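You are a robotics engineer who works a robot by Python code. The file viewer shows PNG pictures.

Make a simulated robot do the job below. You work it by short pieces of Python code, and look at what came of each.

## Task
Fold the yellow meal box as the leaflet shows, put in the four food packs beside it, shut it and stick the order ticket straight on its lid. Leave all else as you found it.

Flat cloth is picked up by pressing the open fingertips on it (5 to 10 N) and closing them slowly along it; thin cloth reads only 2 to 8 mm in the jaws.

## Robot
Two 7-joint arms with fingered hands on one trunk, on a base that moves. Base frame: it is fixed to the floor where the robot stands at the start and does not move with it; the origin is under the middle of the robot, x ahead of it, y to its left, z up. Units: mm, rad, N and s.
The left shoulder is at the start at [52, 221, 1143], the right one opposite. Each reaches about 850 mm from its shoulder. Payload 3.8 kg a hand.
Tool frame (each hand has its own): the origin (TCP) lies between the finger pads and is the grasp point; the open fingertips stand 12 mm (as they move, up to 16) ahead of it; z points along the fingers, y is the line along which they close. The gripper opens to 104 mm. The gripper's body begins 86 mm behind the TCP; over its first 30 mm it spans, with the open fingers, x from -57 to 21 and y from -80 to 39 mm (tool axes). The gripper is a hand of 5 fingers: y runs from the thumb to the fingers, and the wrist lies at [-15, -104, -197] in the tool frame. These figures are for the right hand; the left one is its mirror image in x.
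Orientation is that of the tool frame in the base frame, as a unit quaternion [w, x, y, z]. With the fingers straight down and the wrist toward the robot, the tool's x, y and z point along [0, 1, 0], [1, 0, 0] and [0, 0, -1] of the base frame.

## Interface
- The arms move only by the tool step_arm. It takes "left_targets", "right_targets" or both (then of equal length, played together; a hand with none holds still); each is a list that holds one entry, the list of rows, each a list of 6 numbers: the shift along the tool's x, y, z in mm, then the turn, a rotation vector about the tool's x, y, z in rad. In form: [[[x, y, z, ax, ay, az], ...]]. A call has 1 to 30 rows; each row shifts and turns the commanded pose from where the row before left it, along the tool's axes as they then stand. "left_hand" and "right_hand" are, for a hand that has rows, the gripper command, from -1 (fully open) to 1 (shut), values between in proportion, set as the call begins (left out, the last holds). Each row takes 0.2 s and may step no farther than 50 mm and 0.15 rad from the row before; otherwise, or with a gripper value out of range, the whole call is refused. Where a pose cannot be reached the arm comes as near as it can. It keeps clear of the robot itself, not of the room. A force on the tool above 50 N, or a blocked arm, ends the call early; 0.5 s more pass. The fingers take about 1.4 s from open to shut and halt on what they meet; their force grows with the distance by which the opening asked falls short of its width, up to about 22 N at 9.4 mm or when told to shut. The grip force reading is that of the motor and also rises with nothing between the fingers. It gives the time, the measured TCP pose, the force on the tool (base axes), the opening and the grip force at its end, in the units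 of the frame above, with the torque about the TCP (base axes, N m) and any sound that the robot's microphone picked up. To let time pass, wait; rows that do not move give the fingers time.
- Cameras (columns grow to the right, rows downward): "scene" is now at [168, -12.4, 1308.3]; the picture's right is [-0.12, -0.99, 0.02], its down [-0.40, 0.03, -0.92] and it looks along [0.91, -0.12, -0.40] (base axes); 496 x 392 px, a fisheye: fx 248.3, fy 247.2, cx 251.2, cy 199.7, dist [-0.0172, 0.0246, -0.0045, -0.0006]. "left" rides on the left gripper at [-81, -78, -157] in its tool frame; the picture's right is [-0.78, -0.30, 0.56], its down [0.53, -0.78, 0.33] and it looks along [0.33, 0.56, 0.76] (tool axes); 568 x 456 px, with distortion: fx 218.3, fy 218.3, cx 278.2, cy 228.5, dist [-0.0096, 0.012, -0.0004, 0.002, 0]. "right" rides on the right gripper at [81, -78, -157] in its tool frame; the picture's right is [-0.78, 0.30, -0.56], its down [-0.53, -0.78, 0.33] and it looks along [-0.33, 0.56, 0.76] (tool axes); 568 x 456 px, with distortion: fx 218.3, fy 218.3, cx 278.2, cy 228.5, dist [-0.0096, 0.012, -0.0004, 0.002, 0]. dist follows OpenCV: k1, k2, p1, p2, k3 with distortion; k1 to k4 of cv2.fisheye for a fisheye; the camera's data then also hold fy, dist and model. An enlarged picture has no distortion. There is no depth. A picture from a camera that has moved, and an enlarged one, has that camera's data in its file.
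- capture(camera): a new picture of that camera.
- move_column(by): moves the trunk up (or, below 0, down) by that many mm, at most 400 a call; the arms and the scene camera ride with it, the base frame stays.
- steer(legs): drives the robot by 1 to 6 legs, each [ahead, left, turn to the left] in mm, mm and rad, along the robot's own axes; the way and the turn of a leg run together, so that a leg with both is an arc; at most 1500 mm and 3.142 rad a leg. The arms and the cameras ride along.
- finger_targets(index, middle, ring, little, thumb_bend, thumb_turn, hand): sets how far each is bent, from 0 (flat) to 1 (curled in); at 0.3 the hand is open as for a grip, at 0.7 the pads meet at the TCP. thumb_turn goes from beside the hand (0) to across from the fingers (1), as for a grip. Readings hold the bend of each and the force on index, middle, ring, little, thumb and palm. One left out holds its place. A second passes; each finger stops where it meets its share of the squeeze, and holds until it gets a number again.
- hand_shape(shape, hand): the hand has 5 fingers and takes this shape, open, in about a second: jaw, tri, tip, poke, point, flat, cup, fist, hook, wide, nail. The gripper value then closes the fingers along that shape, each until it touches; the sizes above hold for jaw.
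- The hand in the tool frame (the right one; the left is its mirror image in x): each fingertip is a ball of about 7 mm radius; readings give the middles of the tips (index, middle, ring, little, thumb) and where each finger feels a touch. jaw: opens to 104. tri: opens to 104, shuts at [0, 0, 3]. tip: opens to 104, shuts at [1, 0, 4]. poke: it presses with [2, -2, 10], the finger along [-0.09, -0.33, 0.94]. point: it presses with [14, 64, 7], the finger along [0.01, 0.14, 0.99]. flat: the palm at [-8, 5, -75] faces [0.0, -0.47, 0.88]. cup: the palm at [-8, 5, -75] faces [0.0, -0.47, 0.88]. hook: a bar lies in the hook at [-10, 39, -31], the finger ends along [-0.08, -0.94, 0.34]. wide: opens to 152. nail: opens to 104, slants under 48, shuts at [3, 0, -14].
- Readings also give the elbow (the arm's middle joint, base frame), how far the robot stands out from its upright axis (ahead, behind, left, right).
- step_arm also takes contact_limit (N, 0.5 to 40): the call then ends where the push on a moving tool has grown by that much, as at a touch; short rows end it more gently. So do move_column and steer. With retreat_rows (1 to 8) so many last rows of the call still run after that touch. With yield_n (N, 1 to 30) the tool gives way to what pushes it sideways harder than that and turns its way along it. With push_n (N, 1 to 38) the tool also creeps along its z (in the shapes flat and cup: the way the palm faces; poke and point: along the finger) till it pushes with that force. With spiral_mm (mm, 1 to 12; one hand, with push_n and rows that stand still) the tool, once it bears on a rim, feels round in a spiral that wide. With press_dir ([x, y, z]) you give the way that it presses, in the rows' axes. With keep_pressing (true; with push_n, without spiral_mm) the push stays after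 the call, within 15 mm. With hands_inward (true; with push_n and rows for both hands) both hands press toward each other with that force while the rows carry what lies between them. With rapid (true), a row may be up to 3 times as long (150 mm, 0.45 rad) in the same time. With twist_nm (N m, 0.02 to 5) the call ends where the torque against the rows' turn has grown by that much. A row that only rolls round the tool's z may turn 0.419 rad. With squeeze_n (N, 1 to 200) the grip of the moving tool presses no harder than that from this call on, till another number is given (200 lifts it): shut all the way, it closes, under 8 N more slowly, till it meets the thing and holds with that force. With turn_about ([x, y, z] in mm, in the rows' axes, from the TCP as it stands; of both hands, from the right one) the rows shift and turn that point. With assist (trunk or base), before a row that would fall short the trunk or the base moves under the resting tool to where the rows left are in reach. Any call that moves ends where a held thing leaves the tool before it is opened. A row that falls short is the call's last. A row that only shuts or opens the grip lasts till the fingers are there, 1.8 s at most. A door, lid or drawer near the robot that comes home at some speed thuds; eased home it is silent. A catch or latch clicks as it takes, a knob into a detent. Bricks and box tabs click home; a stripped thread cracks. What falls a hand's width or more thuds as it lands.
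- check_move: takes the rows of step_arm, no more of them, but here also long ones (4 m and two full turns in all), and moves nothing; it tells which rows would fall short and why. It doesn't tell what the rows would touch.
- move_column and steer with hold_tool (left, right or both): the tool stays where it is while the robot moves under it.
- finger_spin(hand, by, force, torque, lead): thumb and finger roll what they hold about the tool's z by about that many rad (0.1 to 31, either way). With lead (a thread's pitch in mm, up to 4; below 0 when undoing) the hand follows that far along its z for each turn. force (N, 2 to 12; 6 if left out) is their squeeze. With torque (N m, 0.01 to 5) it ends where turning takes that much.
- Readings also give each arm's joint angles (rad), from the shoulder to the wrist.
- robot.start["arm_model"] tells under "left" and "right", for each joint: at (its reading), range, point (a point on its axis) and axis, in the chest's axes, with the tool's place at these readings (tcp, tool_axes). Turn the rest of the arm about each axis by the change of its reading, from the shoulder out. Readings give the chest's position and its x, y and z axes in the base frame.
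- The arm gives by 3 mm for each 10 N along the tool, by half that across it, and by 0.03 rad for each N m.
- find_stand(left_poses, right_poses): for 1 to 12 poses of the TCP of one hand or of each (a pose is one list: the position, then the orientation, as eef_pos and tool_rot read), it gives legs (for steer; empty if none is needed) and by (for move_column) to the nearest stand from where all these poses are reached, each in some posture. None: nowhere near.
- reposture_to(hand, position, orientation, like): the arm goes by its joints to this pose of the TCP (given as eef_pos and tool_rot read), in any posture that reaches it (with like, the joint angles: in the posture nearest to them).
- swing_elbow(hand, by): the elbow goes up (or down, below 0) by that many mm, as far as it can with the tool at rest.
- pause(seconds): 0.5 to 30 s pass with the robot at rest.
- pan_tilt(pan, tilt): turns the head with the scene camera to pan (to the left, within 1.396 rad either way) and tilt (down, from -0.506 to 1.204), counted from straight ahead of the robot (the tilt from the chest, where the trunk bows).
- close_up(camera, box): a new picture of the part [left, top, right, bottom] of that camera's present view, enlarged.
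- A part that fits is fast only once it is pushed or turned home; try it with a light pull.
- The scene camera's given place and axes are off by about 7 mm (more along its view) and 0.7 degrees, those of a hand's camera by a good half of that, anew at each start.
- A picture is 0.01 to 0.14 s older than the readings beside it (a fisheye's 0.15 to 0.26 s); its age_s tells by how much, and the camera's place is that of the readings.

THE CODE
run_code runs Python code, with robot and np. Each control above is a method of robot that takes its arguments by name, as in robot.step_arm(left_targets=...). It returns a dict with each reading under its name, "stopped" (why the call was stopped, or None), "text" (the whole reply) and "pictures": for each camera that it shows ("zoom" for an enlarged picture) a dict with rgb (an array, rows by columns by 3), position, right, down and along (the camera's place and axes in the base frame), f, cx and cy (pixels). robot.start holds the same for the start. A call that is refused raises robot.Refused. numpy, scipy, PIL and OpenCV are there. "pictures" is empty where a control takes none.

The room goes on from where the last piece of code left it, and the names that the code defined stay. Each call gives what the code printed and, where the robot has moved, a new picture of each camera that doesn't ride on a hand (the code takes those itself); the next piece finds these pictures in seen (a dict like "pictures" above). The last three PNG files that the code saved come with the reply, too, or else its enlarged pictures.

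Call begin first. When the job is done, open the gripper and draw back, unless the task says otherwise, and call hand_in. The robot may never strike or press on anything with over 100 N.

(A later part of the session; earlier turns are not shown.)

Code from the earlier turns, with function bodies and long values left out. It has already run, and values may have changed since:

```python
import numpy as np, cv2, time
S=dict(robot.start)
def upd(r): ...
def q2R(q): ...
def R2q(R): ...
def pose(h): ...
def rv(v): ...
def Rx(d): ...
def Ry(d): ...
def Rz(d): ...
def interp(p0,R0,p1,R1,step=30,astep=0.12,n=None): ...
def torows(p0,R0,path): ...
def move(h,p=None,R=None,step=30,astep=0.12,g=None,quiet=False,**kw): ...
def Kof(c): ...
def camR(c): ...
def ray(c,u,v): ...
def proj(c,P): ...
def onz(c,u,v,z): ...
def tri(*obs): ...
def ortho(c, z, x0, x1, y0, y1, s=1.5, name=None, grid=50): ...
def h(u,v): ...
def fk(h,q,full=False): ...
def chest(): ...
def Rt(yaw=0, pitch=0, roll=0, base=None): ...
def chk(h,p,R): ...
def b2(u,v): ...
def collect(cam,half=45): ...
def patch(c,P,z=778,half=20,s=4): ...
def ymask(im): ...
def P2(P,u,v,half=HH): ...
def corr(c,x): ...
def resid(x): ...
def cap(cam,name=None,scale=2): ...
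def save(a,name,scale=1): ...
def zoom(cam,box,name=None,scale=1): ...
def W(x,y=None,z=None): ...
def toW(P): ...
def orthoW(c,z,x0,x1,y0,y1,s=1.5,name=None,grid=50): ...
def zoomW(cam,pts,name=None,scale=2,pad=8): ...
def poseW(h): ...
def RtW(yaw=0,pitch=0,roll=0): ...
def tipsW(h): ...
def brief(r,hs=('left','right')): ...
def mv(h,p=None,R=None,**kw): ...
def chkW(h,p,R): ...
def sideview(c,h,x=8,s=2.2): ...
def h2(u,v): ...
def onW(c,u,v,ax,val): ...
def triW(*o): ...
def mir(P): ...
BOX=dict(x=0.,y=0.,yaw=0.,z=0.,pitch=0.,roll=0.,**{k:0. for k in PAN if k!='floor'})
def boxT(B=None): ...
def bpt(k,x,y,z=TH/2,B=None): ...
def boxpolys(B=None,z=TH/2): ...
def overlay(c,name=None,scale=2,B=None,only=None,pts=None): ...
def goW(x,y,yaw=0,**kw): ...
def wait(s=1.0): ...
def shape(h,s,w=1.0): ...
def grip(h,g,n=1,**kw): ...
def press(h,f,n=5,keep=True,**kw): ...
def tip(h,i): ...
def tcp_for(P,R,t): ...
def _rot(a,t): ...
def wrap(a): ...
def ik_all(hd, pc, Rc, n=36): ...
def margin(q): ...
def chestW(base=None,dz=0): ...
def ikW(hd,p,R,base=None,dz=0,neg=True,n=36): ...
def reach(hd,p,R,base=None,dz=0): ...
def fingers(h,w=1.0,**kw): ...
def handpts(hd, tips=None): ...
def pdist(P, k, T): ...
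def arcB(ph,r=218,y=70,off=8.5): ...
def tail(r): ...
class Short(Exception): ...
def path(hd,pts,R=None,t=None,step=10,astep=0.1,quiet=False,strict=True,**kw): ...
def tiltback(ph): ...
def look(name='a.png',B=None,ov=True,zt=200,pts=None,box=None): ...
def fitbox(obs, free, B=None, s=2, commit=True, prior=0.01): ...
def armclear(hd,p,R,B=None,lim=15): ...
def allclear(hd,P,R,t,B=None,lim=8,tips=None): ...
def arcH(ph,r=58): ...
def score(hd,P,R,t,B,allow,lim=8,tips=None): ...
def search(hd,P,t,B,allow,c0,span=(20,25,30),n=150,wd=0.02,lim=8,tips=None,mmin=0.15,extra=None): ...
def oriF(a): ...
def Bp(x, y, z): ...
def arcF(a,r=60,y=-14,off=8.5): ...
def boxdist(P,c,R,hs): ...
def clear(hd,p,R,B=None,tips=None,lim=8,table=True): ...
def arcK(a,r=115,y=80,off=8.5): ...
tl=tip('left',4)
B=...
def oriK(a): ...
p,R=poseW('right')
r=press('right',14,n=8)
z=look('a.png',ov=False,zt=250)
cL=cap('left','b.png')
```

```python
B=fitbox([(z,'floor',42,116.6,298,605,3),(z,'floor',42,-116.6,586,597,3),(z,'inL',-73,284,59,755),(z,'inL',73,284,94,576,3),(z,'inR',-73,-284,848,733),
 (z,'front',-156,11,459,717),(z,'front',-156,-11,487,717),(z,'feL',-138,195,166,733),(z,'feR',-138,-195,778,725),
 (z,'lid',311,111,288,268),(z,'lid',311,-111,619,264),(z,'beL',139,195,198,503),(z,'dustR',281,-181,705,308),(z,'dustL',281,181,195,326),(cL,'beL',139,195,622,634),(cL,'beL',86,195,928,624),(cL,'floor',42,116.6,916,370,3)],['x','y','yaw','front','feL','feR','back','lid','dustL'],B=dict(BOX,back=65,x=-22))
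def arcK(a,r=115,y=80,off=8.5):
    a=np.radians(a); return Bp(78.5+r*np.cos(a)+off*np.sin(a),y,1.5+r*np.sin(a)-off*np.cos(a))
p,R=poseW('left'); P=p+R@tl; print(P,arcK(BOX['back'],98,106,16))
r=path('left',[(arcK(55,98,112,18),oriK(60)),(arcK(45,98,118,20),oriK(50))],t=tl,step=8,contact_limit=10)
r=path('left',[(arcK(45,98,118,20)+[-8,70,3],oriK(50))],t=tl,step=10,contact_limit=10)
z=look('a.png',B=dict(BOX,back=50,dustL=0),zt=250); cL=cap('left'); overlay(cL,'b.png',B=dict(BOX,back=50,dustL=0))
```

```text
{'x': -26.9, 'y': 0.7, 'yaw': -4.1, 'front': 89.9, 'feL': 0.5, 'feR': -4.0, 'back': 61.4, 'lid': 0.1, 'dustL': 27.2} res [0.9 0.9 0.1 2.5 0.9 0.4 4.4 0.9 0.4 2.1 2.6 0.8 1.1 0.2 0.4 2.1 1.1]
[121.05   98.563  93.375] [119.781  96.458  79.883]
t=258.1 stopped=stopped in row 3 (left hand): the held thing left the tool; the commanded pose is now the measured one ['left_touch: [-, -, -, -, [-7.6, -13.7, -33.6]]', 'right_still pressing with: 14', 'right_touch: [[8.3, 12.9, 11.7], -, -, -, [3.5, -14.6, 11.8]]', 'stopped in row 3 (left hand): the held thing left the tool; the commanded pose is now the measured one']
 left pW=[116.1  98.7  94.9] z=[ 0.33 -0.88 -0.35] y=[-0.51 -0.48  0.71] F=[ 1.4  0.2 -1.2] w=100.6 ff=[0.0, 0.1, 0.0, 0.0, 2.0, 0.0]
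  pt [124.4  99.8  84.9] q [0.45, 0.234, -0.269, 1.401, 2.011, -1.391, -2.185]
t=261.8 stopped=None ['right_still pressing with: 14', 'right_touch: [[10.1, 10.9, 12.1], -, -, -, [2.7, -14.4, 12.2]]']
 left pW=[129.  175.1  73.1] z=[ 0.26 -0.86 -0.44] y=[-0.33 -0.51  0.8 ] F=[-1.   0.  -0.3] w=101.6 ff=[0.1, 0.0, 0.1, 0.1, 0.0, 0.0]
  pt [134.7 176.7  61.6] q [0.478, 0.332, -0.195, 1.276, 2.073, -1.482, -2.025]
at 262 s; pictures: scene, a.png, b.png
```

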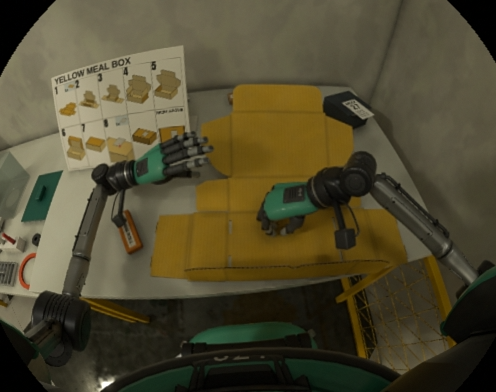

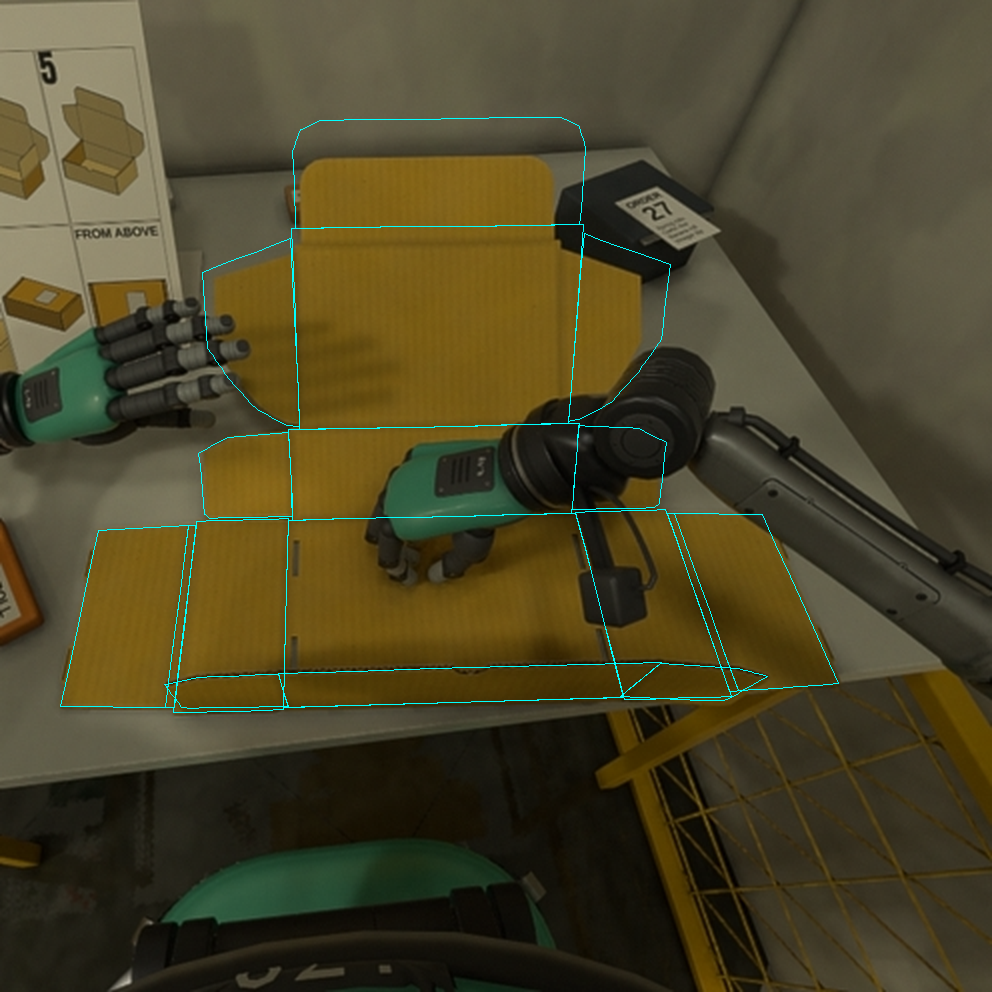

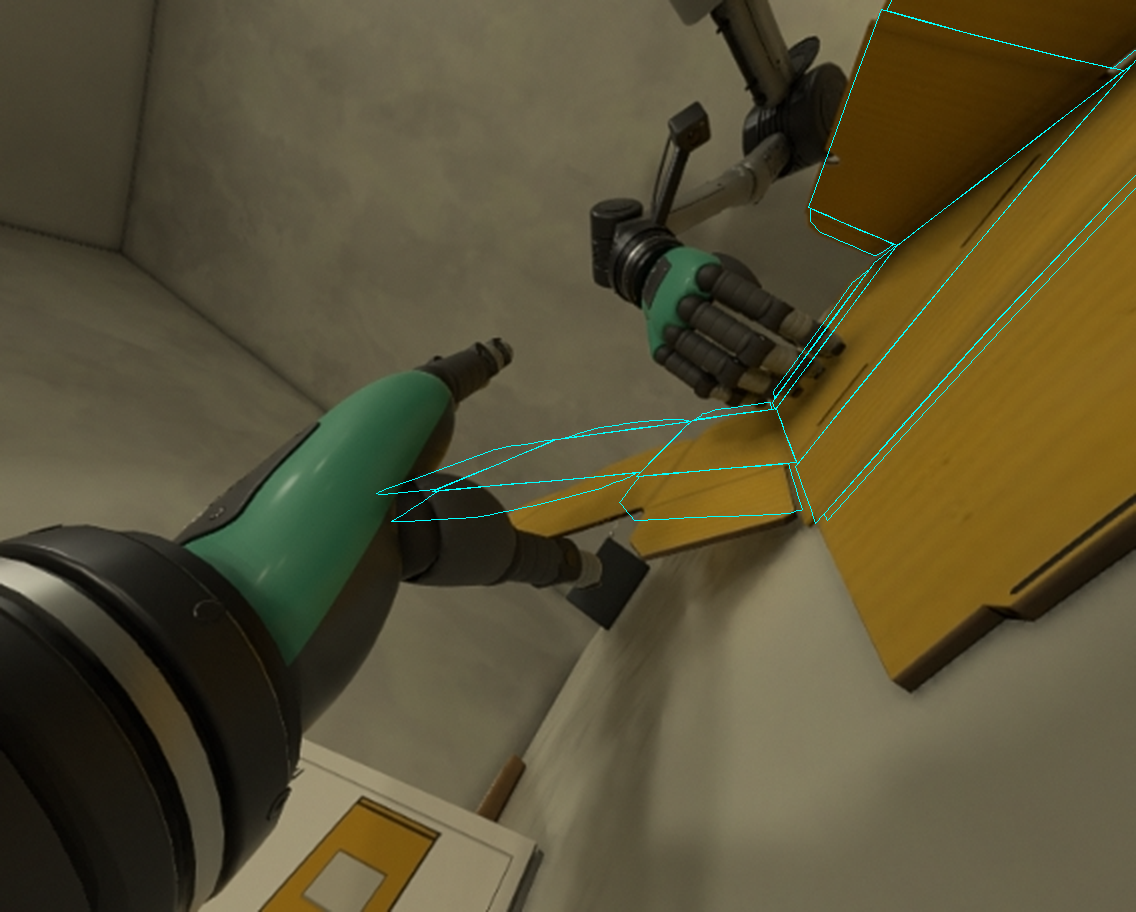

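```python
B=fitbox([(z,'lid',311,111,297,243),(z,'lid',311,-111,560,240),(z,'dustR',281,-181,641,277),(z,'dustL',281,181,213,278),(cL,'beL',139,195,638,555),(cL,'beL',86,195,795,520),(cL,'dustL',159,111,643,510)],['back','lid','dustL','dustR'],B=dict(BOX,back=38))
r=path('left',[((125,250,130),RtW(-85,45,10))],t=tl,step=15,quiet=True)
shape('left','point',1.0); fingers('left',index=0.0,w=1.5); tl=tip('left',0)
def score(hd,P,R,t,B,allow,lim=8,tips=None):
    o=clear(hd,tcp_for(P,R,t),R,B,lim=lim,tips=tips)
    return sum(((lim-v)**2 if not any(k.startswith(a) for a in allow) else 3*min(0,v+1)**2) for k,v in o.items()),o
c=(-100,40,15); plan=[]
for a in (36,50,65,80,95,105):
    B=dict(BOX,back=a); P=arcK(a,140,85,8.5); b=search('left',P,tl,B,['lid/f0'],c,span=(15,15,25),lim=7,wd=0.01,mmin=0.3); c=b[1]; plan.append((a,*c))
    R=RtW(*c); print(a,P.round(),b[1:],reach('left',tcp_for(P,R,tl),R))
```

```text
{'back': 35.5, 'lid': 1.6, 'dustL': 9.1, 'dustR': -2.2} res [0.8 0.6 1.9 0.6 2.9 1.1 2.9]
left point [[-13.6, 63.0, -0.2], [9.0, -7.7, -57.3], [24.2, -10.6, -61.8], [37.3, -10.5, -67.3], [-17.4, 30.2, -26.7]]
left [0.0, 1.0, 1.0, 1.0, 0.98, 0.87] [[-12.5, 94.7, -22.8], [9.0, -7.7, -57.3], [24.2, -10.6, -61.8], [37.3, -10.5, -67.3], [-17.4, 30.2, -26.7]]
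36 [175.  71.  77.] (array([-94.,  44., -18.]), {'lid/f0p': 2, 'lid/f0d': -2, 'dustL/f0p': -2, 'dustL/f0d': -2, 'table/thp': 5, 'table/thd': 6}, 0.36) D=621 wrist=[216. 334.  56.] m=0.30 q=[ 1.01  0.02 -0.01  0.34  1.4  -1.64 -1.63] el=[-80. 330. 200.]
50 [154.  73. 103.] (array([-102.,   52.,  -32.]), {'lid/f0d': 2, 'dustL/f0d': 5}, 0.37) D=616 wrist=[205. 328.  47.] m=0.41 q=[ 1.    0.2  -0.86  0.48  2.34 -1.6  -1.41] el=[-89. 361. 192.]
65 [124.  75. 125.] (array([-108.,   50.,  -28.]), {'lid/f0d': 2, 'dustL/thd': 7}, 0.39) D=606 wrist=[210. 322.  76.] m=0.40 q=[ 1.03  0.29 -1.02  0.66  2.44 -1.6  -1.41] el=[-89. 386. 199.]
80 [ 90.  78. 138.] (array([-114.,   45.,  -24.]), {'lid/f0d': 2}, 0.34) D=593 wrist=[214. 312. 111.] m=0.37 q=[ 1.11  0.37 -1.18  0.8   2.49 -1.61 -1.44] el=[-83. 406. 216.]
95 [ 54.  80. 142.] (array([-120.,   41.,  -21.]), {'lid/f0d': 2}, 0.31) D=580 wrist=[209. 296. 133.] m=0.35 q=[ 1.11  0.41 -1.17  0.93  2.4  -1.65 -1.44] el=[-86. 417. 218.]
105 [ 30.  82. 139.] (array([-122.,   38.,  -18.]), {'lid/f0d': 2, 'dustL/thd': 7}, 0.37) D=564 wrist=[196. 290. 145.] m=0.38 q=[ 1.09  0.46 -1.15  1.07  2.34 -1.63 -1.44] el=[-93. 431. 216.]
at 269 s; pictures: scene
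```

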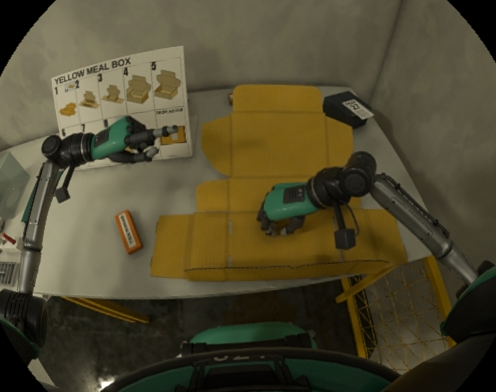

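```python
RH=Rz(BOX['yaw'])@RtW(78,0)
r=path('right',[poseW('right')[0]+[0,0,10]],step=4,quiet=True)
r=path('right',[Bp(-30,35,25),Bp(-30,35,17)],RH,step=8,quiet=True)
r=press('right',15,n=7)
r=upd(robot.move_column(by=-90,hold_tool='both')); brief(r); print(S['chest position'],S['chest axes'],toW(S['left_elbow']),toW(S['right_elbow']))
def oriK(a):
    k=[36,50,65,80,95,105]; return RtW(np.interp(a,k,[-95,-101,-107,-112,-117,-120]),np.interp(a,k,[44,47,47,44,41,38]),np.interp(a,k,[-14,-22,-24,-22,-20,-18]))
for a in (36,50,65,80,95,105):
    B=dict(BOX,back=a); R=oriK(a); P=arcK(a,145,88); print(a,allclear('left',P,R,tl,B,lim=7),reach('left',tcp_for(P,R,tl),R),{k:v for k,v in clear('right',*poseW('right'),B).items() if 'floor' not in k and 'table' not in k})
P0=arcK(36,150,88,18)
for dy in (130,100,75,50,25,0): print(dy,allclear('left',P0+[0,dy,0],oriK(36),tl,lim=7))
z=look('a.png',zt=250)
```

```text
t=273.9 stopped=None ['left_mean force: [0.1, -0.22, 0.0]', 'right_mean force: [-1.19, -1.54, 13.54]', 'right_still pressing with: 15', 'right_touch: [[10.1, 9.9, 12.7], -, -, -, [3.6, -15.0, 12.4]]']
 right pW=[-53.5  39.1  15.8] z=[ 0.01 -0.   -1.  ] y=[ 0.27  0.96 -0.  ] F=[-0.7 -1.1 13.3] w=7.5 ff=[2.2, 0.0, 0.0, 0.0, 12.9, 0.1]
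t=275.4 stopped=None ['right_still pressing with: 15', 'right_touch: [[10.5, 12.3, 12.0], -, -, -, [2.7, -15.4, 12.4]]', 'right hand out of reach, approached as far as the arm can: row 1']
 left pW=[123.  245.2 142.4] z=[ 0.19 -0.69 -0.7 ] y=[-0.06 -0.72  0.69] F=[ 0.3 -0.7  0.5] w=53.7 ff=[0.1, 0.1, 0.0, 0.0, 0.0, 0.1]
 right pW=[-54.1  39.7  15. ] z=[ 0. -0. -1.] y=[0.27 0.96 0.  ] F=[-1.2  0.  13.3] w=8.9 ff=[6.4, 0.0, 0.0, 0.0, 6.7, 0.0]
[368.0, 34.1, 1092.1] [[0.9645, -0.1521, -0.2157], [0.1558, 0.9878, -0.0002], [0.2131, -0.0334, 0.9765]] [-195.335  505.129   94.2  ] [-243.728 -317.131  101.   ]
36 {'lid/f0p': 5, 'lid/f0d': -4, 'dustL/f0p': -3, 'dustL/f0d': -4, 'leaflet/wrist': 1} D=579 wrist=[226. 335.  61.] m=0.63 q=[ 1.02  0.4  -0.81  0.94  2.24 -1.36 -1.43] el=[-86. 417. 126.] {}
50 {'lid/f0d': 0, 'dustL/f0p': 5, 'dustL/f0d': 2} D=571 wrist=[223. 331.  72.] m=0.56 q=[ 1.01  0.42 -0.8   1.01  2.27 -1.44 -1.27] el=[-89. 423. 125.] {}
65 {'lid/f0d': 2} D=557 wrist=[217. 326.  94.] m=0.49 q=[ 0.99  0.45 -0.78  1.11  2.27 -1.52 -1.18] el=[-93. 431. 125.] {}
80 {'lid/f0d': 3} D=541 wrist=[209. 318. 121.] m=0.49 q=[ 1.08  0.54 -0.94  1.23  2.37 -1.51 -1.2 ] el=[-89. 454. 146.] {}
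95 {'lid/f0d': 4, 'dustL/thd': 5} D=523 wrist=[197. 307. 138.] m=0.44 q=[ 1.06  0.57 -0.92  1.34  2.32 -1.56 -1.18] el=[-94. 461. 145.] {}
105 {'lid/f0d': 5, 'dustL/thd': 5} D=511 wrist=[187. 299. 149.] m=0.46 q=[ 1.17  0.64 -1.11  1.41  2.41 -1.52 -1.26] el=[-88. 478. 170.] {}
130 {'table/thp': 2, 'table/thd': 3, 'leaflet/wrist': -10, 'leaffoot/f3p': 3}
100 {'table/thp': 2, 'table/thd': 3, 'leaflet/wrist': -10, 'leaffoot/f3p': 3}
75 {'table/thp': 2, 'table/thd': 3, 'leaflet/wrist': -10, 'leaffoot/f3p': 3}
50 {'table/thp': 2, 'table/thd': 3, 'leaflet/wrist': -10, 'leaffoot/f3p': 4}
25 {'lid/f0d': 6, 'dustL/f0d': 6, 'table/thp': 2, 'table/thd': 3, 'leaflet/wrist': -10, 'leaffoot/wrist': 7}
0 {'lid/f0d': 4, 'dustL/f0p': 5, 'dustL/f0d': 4, 'table/thp': 2, 'table/thd': 3, 'leaflet/wrist': -10, 'leaffoot/wrist': 7}
at 275 s; pictures: scene, a.png
```

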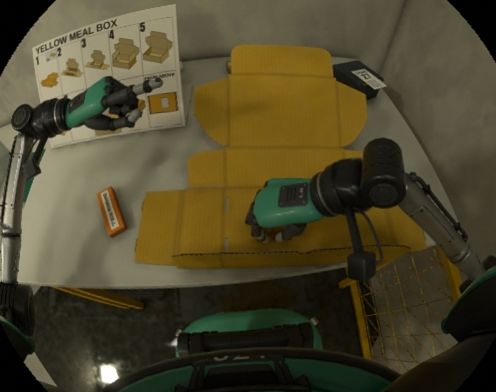

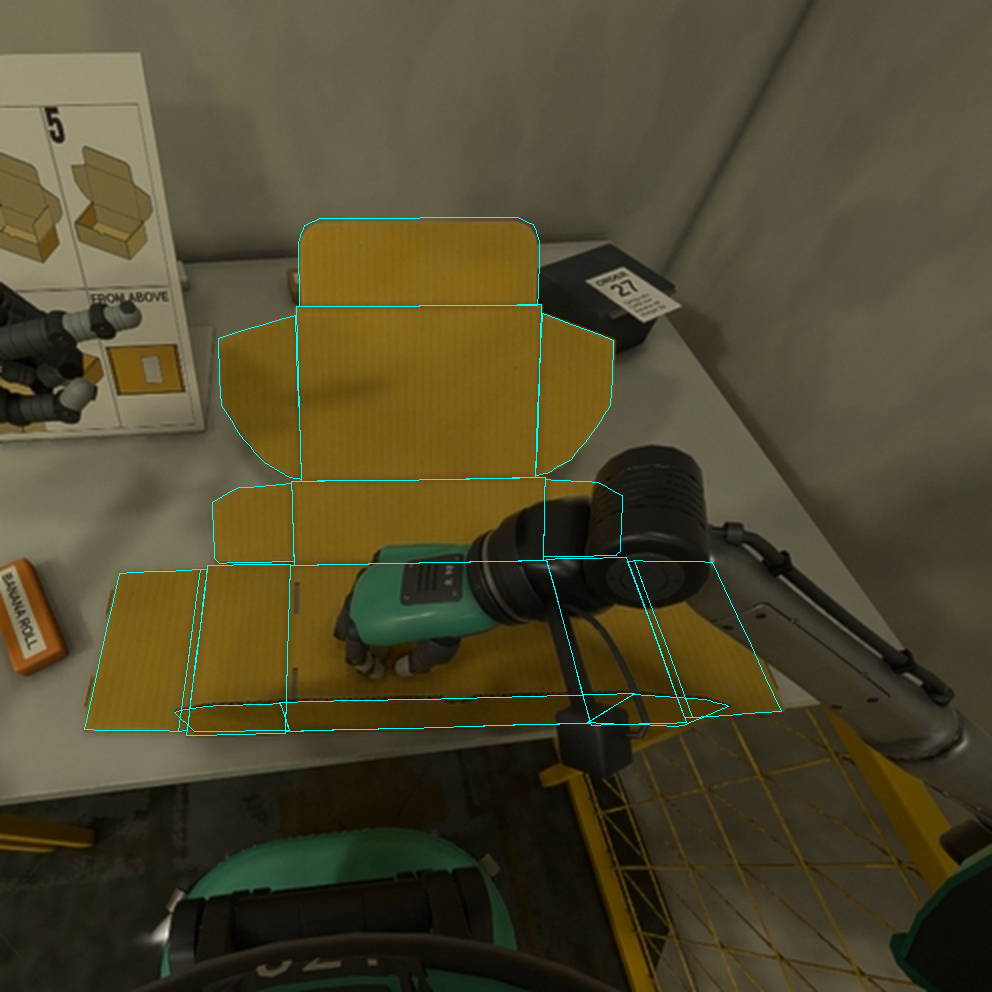

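```python
def oriK(a):
    k=[36,50,65,80,95,105]; return RtW(np.interp(a,k,[-85,-94,-104,-111,-117,-120]),np.interp(a,k,[40,44,46,44,41,38]),np.interp(a,k,[-12,-20,-24,-22,-20,-18]))
for a in (36,43,50,58,65):
    B=dict(BOX,back=a); R=oriK(a); P=arcK(a,146,90); print(a,allclear('left',P,R,tl,B,lim=10))
P0=arcK(36,148,90,19)
for dy in (130,100,75,50,25,0): print(dy,allclear('left',P0+[-dy*.09,dy,dy*.08],oriK(36),tl,lim=9))
r=path('left',[(P0+[-30,125,35],oriK(36)),(P0+[-10,110,9],oriK(36))],t=tl,step=12)
z=look('a.png',box=[[50,60,0],[50,450,0],[280,60,100],[280,450,100]]); cL=cap('left'); overlay(cL,'b.png')
```

```text
36 {'lid/f0p': 6, 'lid/f0d': -6, 'dustL/f0p': -8, 'dustL/f0d': -8, 'dustL/palm': 2}
43 {'lid/f0p': 7, 'lid/f0d': -3, 'dustL/f0p': -4, 'dustL/f0d': -4, 'dustL/palm': 8}
50 {'lid/f0p': 8, 'lid/f0d': 0, 'dustL/f0p': 1, 'dustL/f0d': 0}
58 {'lid/f0d': 1, 'dustL/f0p': 6, 'dustL/f0d': 4}
65 {'lid/f0d': 2, 'dustL/f0d': 7, 'dustL/thd': 8}
130 {}
100 {'dustL/f0d': 6}
75 {'dustL/f0d': 3}
50 {'dustL/f0p': 0, 'dustL/f0d': 0}
25 {'lid/f0d': 4, 'dustL/f0p': 1, 'dustL/f0d': 1, 'table/thp': 8}
0 {'lid/f0p': 8, 'lid/f0d': 2, 'dustL/f0p': 1, 'dustL/f0d': 1, 'table/thp': 6, 'table/thd': 7}
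t=278.9 stopped=None ['right_still pressing with: 15', 'right_touch: [-, -, -, -, [2.4, -14.5, 12.5]]']
 left pW=[166.1 241.9   1.6] z=[-0.1  -0.66 -0.75] y=[ 0.2  -0.75  0.63] F=[0.5 0.1 0.5] w=53.7 ff=[0.1, 0.0, 0.1, 0.1, 0.0, 0.1]
  pt [174.9 184.8  81. ] q [0.735, 0.517, -0.326, 1.197, 1.95, -1.464, -1.299]
at 279 s; pictures: scene, a.png, b.png
```

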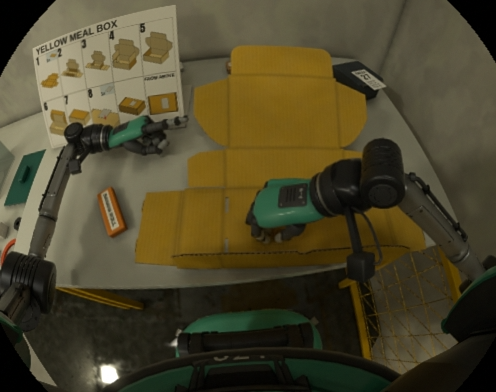

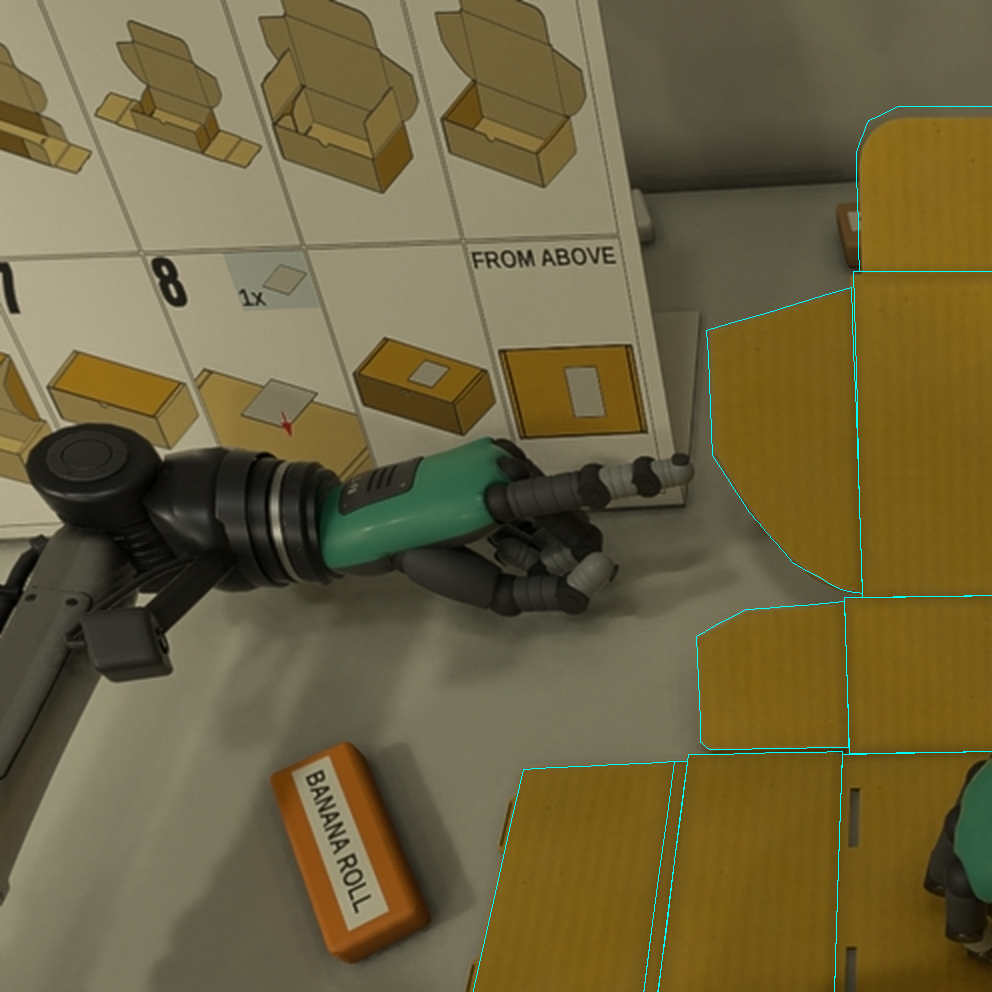

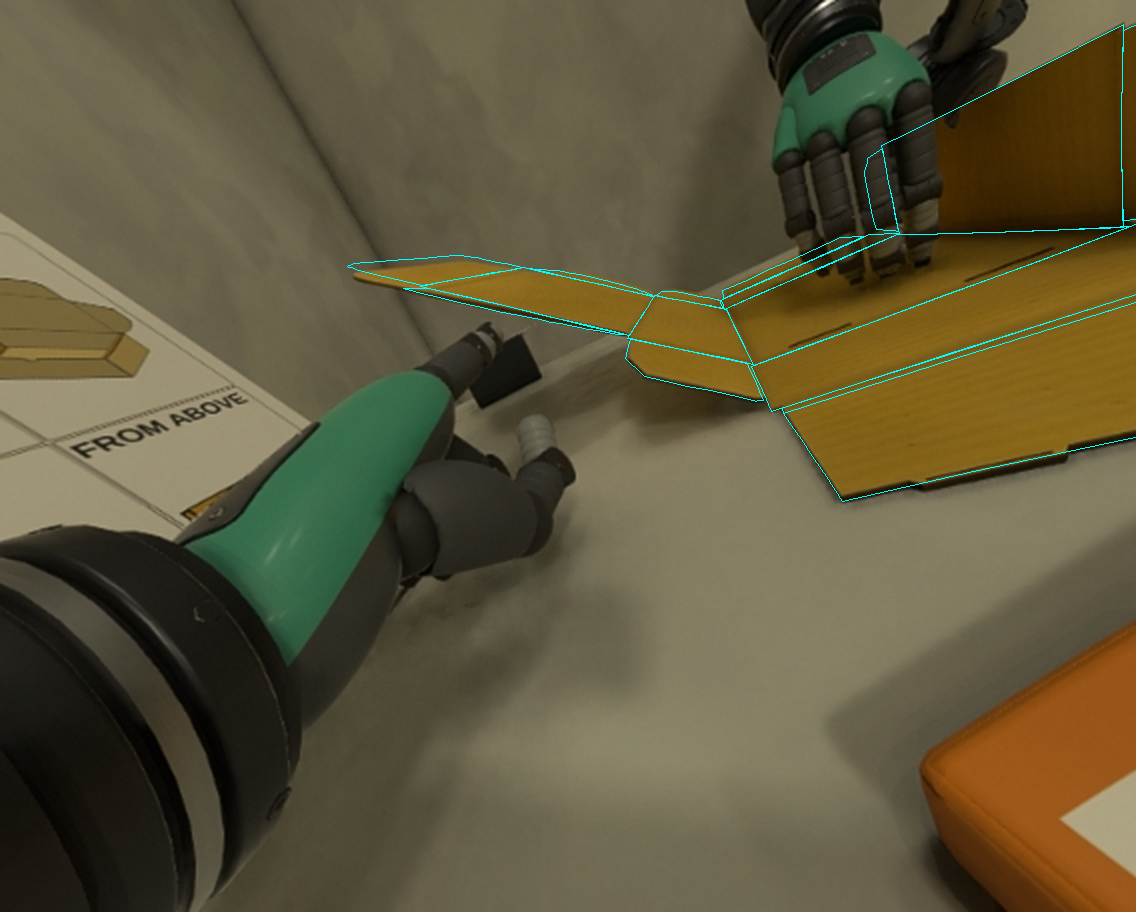

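```python
r=path('left',[P0+[-4,50,2],P0],oriK(36),tl,step=8,contact_limit=4)
if not r['stopped']:
    r=path('left',[(arcK(a,146,90,10),oriK(a)) for a in range(38,81,3)],t=tl,step=9); brief(r,('right',))
z=look('a.png',B=dict(BOX,back=76,lid=5),zt=280); cL=cap('left'); overlay(cL,'b.png',B=dict(BOX,back=76,lid=5))
```

```text
t=283.8 stopped=None ['right_still pressing with: 15', 'right_touch: [[10.1, 12.1, 12.0], -, -, -, [5.1, -16.2, 11.4]]']
 left pW=[181.4 132.2  -7.9] z=[-0.11 -0.65 -0.75] y=[ 0.2  -0.75  0.63] F=[ 0.3  0.6 -0.4] w=53.7 ff=[0.1, 0.0, 0.1, 0.0, 0.1, 0.0]
  pt [191.1  74.9  71.3] q [0.794, 0.351, -0.459, 1.194, 1.848, -1.286, -1.234]
t=287.6 stopped=None ['left_touch: [[-12.1, 95.1, -20.2], -, -, -, [-22.6, 37.5, -20.8]]', 'right_still pressing with: 15', 'right_touch: [[10.0, 12.0, 11.3], -, -, -, [3.2, -15.3, 12.1]]']
 left pW=[ 93.3 139.6  63.2] z=[-0.5  -0.56 -0.67] y=[-0.01 -0.76  0.64] F=[ 1.6  0.1 -0.2] w=49.9 ff=[0.7, 0.1, 0.0, 0.1, 0.8, 0.1]
  pt [ 93.   84.  144.1] q [0.871, 0.356, -0.497, 1.255, 2.012, -1.686, -1.044]
t=287.6 stopped=None ['left_touch: [[-12.1, 95.1, -20.2], -, -, -, [-22.6, 37.5, -20.8]]', 'right_still pressing with: 15', 'right_touch: [[10.0, 12.0, 11.3], -, -, -, [3.2, -15.3, 12.1]]']
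 right pW=[-54.2  38.2  16.7] z=[ 0.01 -0.   -1.  ] y=[ 0.27  0.96 -0.  ] F=[-0.4 -0.6 16.5] w=7.2 ff=[3.7, 0.0, 0.0, 0.0, 12.6, 0.0]
at 288 s; pictures: scene, a.png, b.png
```

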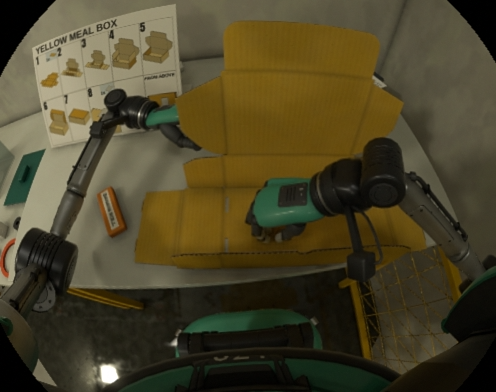

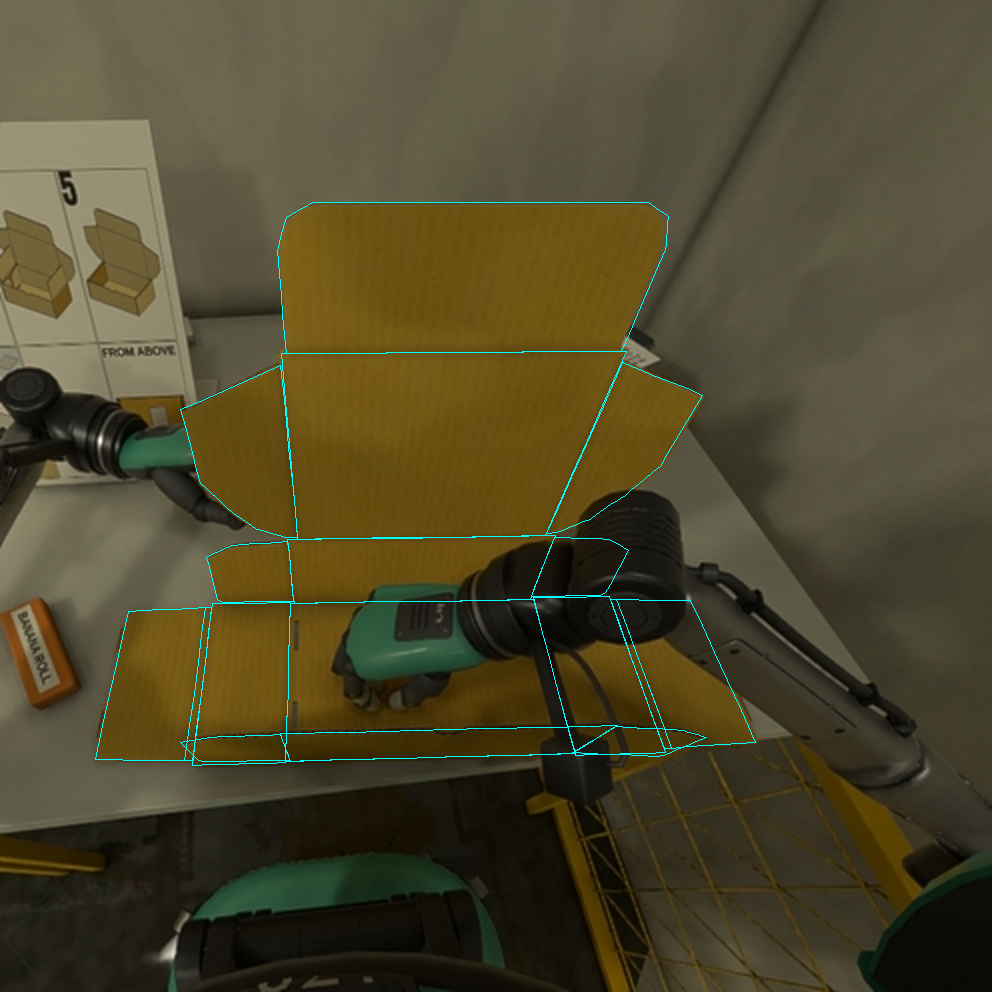

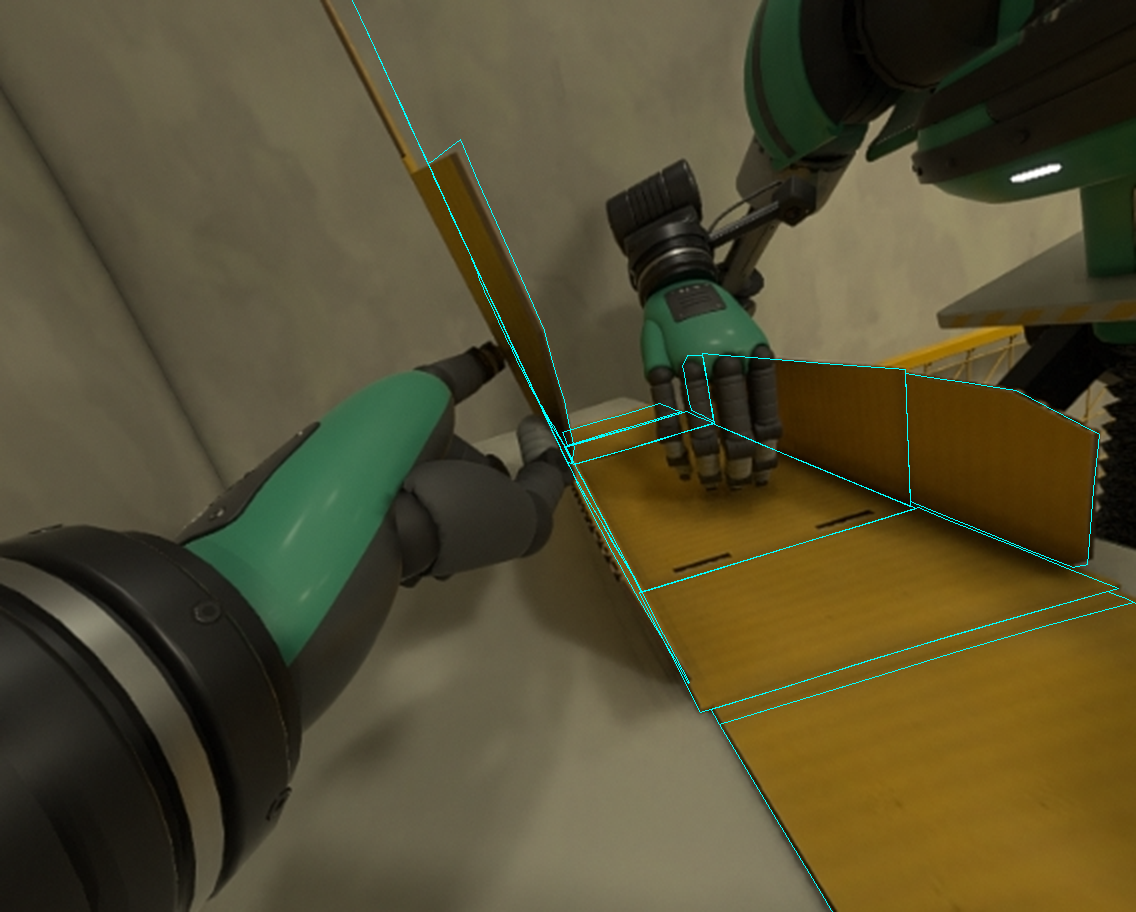

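```python
print('tray',[onW(cL,*h2(938,312),1,y) for y in (100,0,-50,-100)])
def oriK(a):
    k=[50,65,80,95,105]; return RtW(np.interp(a,k,[-96,-104,-111,-117,-120]),np.interp(a,k,[44,46,44,38,32]),np.interp(a,k,[-12,-15,-16,-6,0]))
r=path('left',[(arcK(a,144,90,10),oriK(a)) for a in range(83,108,3)],t=tl,step=9); brief(r,('right',))
z=look('a.png',B=dict(BOX,back=102,lid=5),zt=280); cL=cap('left'); overlay(cL,'b.png',B=dict(BOX,back=102,lid=5))
r=path('left',[(arcK(a,144,90,10),oriK(a)) for a in range(100,54,-5)],t=tl,step=12)
cL=cap('left'); overlay(cL,'c.png',B=dict(BOX,back=68,lid=0))
```

```text
tray [array([-145.818,  100.   ,   96.301]), array([-261.19 ,    0.   ,   73.214]), array([-318.877,  -50.   ,   61.67 ]), array([-376.563, -100.   ,   50.126])]
t=288.5 stopped=stopped in row 2 (left hand): the held thing left the tool; the commanded pose is now the measured one ['left_touch: [[-21.2, 100.1, -28.5], -, -, -, -]', 'right_still pressing with: 15', 'right_touch: [[9.6, 11.3, 12.4], -, -, -, [4.3, -14.6, 11.7]]', 'stopped in row 2 (left hand): the held thing left the tool; the commanded pose is now the measured one']
 left pW=[ 94.9 137.1  62.7] z=[-0.49 -0.55 -0.67] y=[-0.02 -0.76  0.64] F=[ 0.9 -0.5 -0.4] w=54.6 ff=[1.1, 0.0, 0.1, 0.1, 0.0, 0.0]
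  pt [ 93.1  81.5 143.6] q [0.873, 0.353, -0.497, 1.257, 2.002, -1.686, -1.054]
Traceback (most recent call last):
  File "code65", line 5, in <module>
    r=path('left',[(arcK(a,144,90,10),oriK(a)) for a in range(83,108,3)],t=tl,step=9); brief(r,('right',))
  File "code31", line 27, in path
    if r['stopped'] and 'contact_limit' not in kw: raise Short(r['stopped'])
                                                   ^^^^^^^^^^^^^^^^^^^^^^^^^
Short: stopped in row 2 (left hand): the held thing left the tool; the commanded pose is now the measured one
at 289 s; pictures: scene
```

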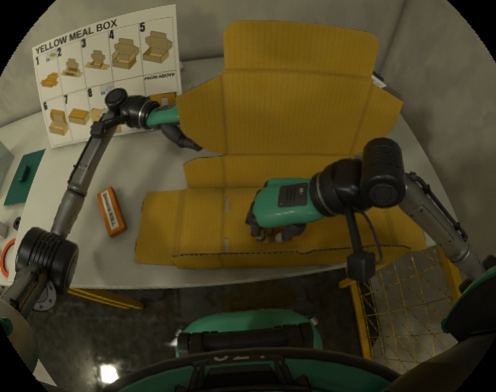

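```python
import re
def mkpath(hd,pts,R,t,step,astep):
    p0,R0=poseW(hd); cur=(p0+R0@t,R0); pa=[]
    for e in pts:
        P,Rr=(e if isinstance(e,tuple) and len(e)==2 else (e,cur[1] if R is None else R))
        seg=interp(cur[0],cur[1],np.array(P,float),Rr,step,astep); pa+=[(a-b@t,b) for a,b in seg]; cur=seg[-1]
    return pa
def precheck(hd,pa):
    p0,R0=poseW(hd); k=max(1,int(np.ceil(len(pa)/29))); sub=pa[k-1::k]
    if len(pa)%k: sub=sub+[pa[-1]]
    return robot.check_move(**{hd+'_targets':[torows(p0,R0,sub)]})['text'].split('\n')[0]
def path(hd,pts,R=None,t=None,step=10,astep=0.1,quiet=False,strict=True,resume=True,**kw):
    t=np.zeros(3) if t is None else np.array(t,float); pa=mkpath(hd,pts,R,t,step,astep); g=kw.pop('g',None)
    if strict:
        tx=precheck(hd,pa)
        if not tx.startswith('every row'): raise Short('precheck: '+tx)
    i=0; start=poseW(hd); tries=0
    while i<len(pa):
        a={hd+'_targets':[torows(*start,pa[i:i+30])]}
        if g is not None: a[hd+'_hand']=g
        r=upd(robot.step_arm(**a,**kw)); bad=any('out of reach' in x for x in tail(r))
        if r['stopped'] and 'held thing left' in r['stopped'] and resume and tries<6:
            i=min(i+max(0,int(re.search(r'row (\d+)',r['stopped']).group(1))-1),len(pa)-1); start=poseW(hd); tries+=1; print('(resumed)')
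            while i>0 and np.linalg.norm(pa[i][0]-start[0])>35: i-=1
            continue
        if r['stopped'] or bad: break
        i+=30; start=pa[min(i,len(pa))-1]
    if not quiet or bad or r['stopped']:
        brief(r,(hd,)); p,Rn=poseW(hd); print('  pt',(p+Rn@t).round(1),'q',S[hd+'_joint angles'])
    if bad: raise Short('fell short')
    if r['stopped'] and 'contact_limit' not in kw: raise Short(r['stopped'])
    return r
r=path('left',[(arcK(a,144,90,10),oriK(a)) for a in range(83,108,3)],t=tl,step=9); brief(r,('right',))
z=look('a.png',B=dict(BOX,back=102,lid=5),zt=280); cL=cap('left'); overlay(cL,'b.png',B=dict(BOX,back=102,lid=5)); cL1=cL
r=path('left',[(arcK(a,144,90,10),oriK(a)) for a in range(100,54,-5)],t=tl,step=12)
cL=cap('left'); overlay(cL,'c.png',B=dict(BOX,back=68,lid=0))
```

```text
t=291.6 stopped=None ['left_touch: [[-11.2, 100.5, -26.1], -, -, -, -]', 'right_still pressing with: 15', 'right_touch: [[10.2, 12.3, 12.4], -, -, -, [3.5, -15.3, 11.8]]']
 left pW=[ 70.6 140.7  71.7] z=[-0.26 -0.46 -0.84] y=[-0.42 -0.73  0.53] F=[ 0.4 -0.4  1.3] w=55.2 ff=[1.4, 0.0, 0.0, 0.0, 0.0, 0.0]
  pt [ 26.2  87.9 141.6] q [0.866, 0.41, -0.508, 1.51, 1.892, -1.735, -1.276]
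t=291.6 stopped=None ['left_touch: [[-11.2, 100.5, -26.1], -, -, -, -]', 'right_still pressing with: 15', 'right_touch: [[10.2, 12.3, 12.4], -, -, -, [3.5, -15.3, 11.8]]']
 right pW=[-53.6  38.4  14.8] z=[ 0.01 -0.   -1.  ] y=[ 0.27  0.96 -0.  ] F=[-1.   0.4 16.3] w=8.0 ff=[2.4, 0.1, 0.0, 0.0, 12.7, 0.1]
t=296.6 stopped=None ['right_still pressing with: 15', 'right_touch: [[9.3, 11.9, 11.6], -, -, -, [2.6, -16.0, 11.9]]']
 left pW=[148.3 130.7  31.9] z=[-0.27 -0.66 -0.7 ] y=[ 0.04 -0.73  0.68] F=[0.4 0.7 1.1] w=50.8 ff=[0.0, 0.1, 0.0, 0.1, 0.0, 0.0]
  pt [146.3  78.5 115.1] q [0.857, 0.323, -0.45, 1.159, 1.93, -1.52, -1.248]
at 297 s; pictures: scene, a.png, b.png, c.png
```

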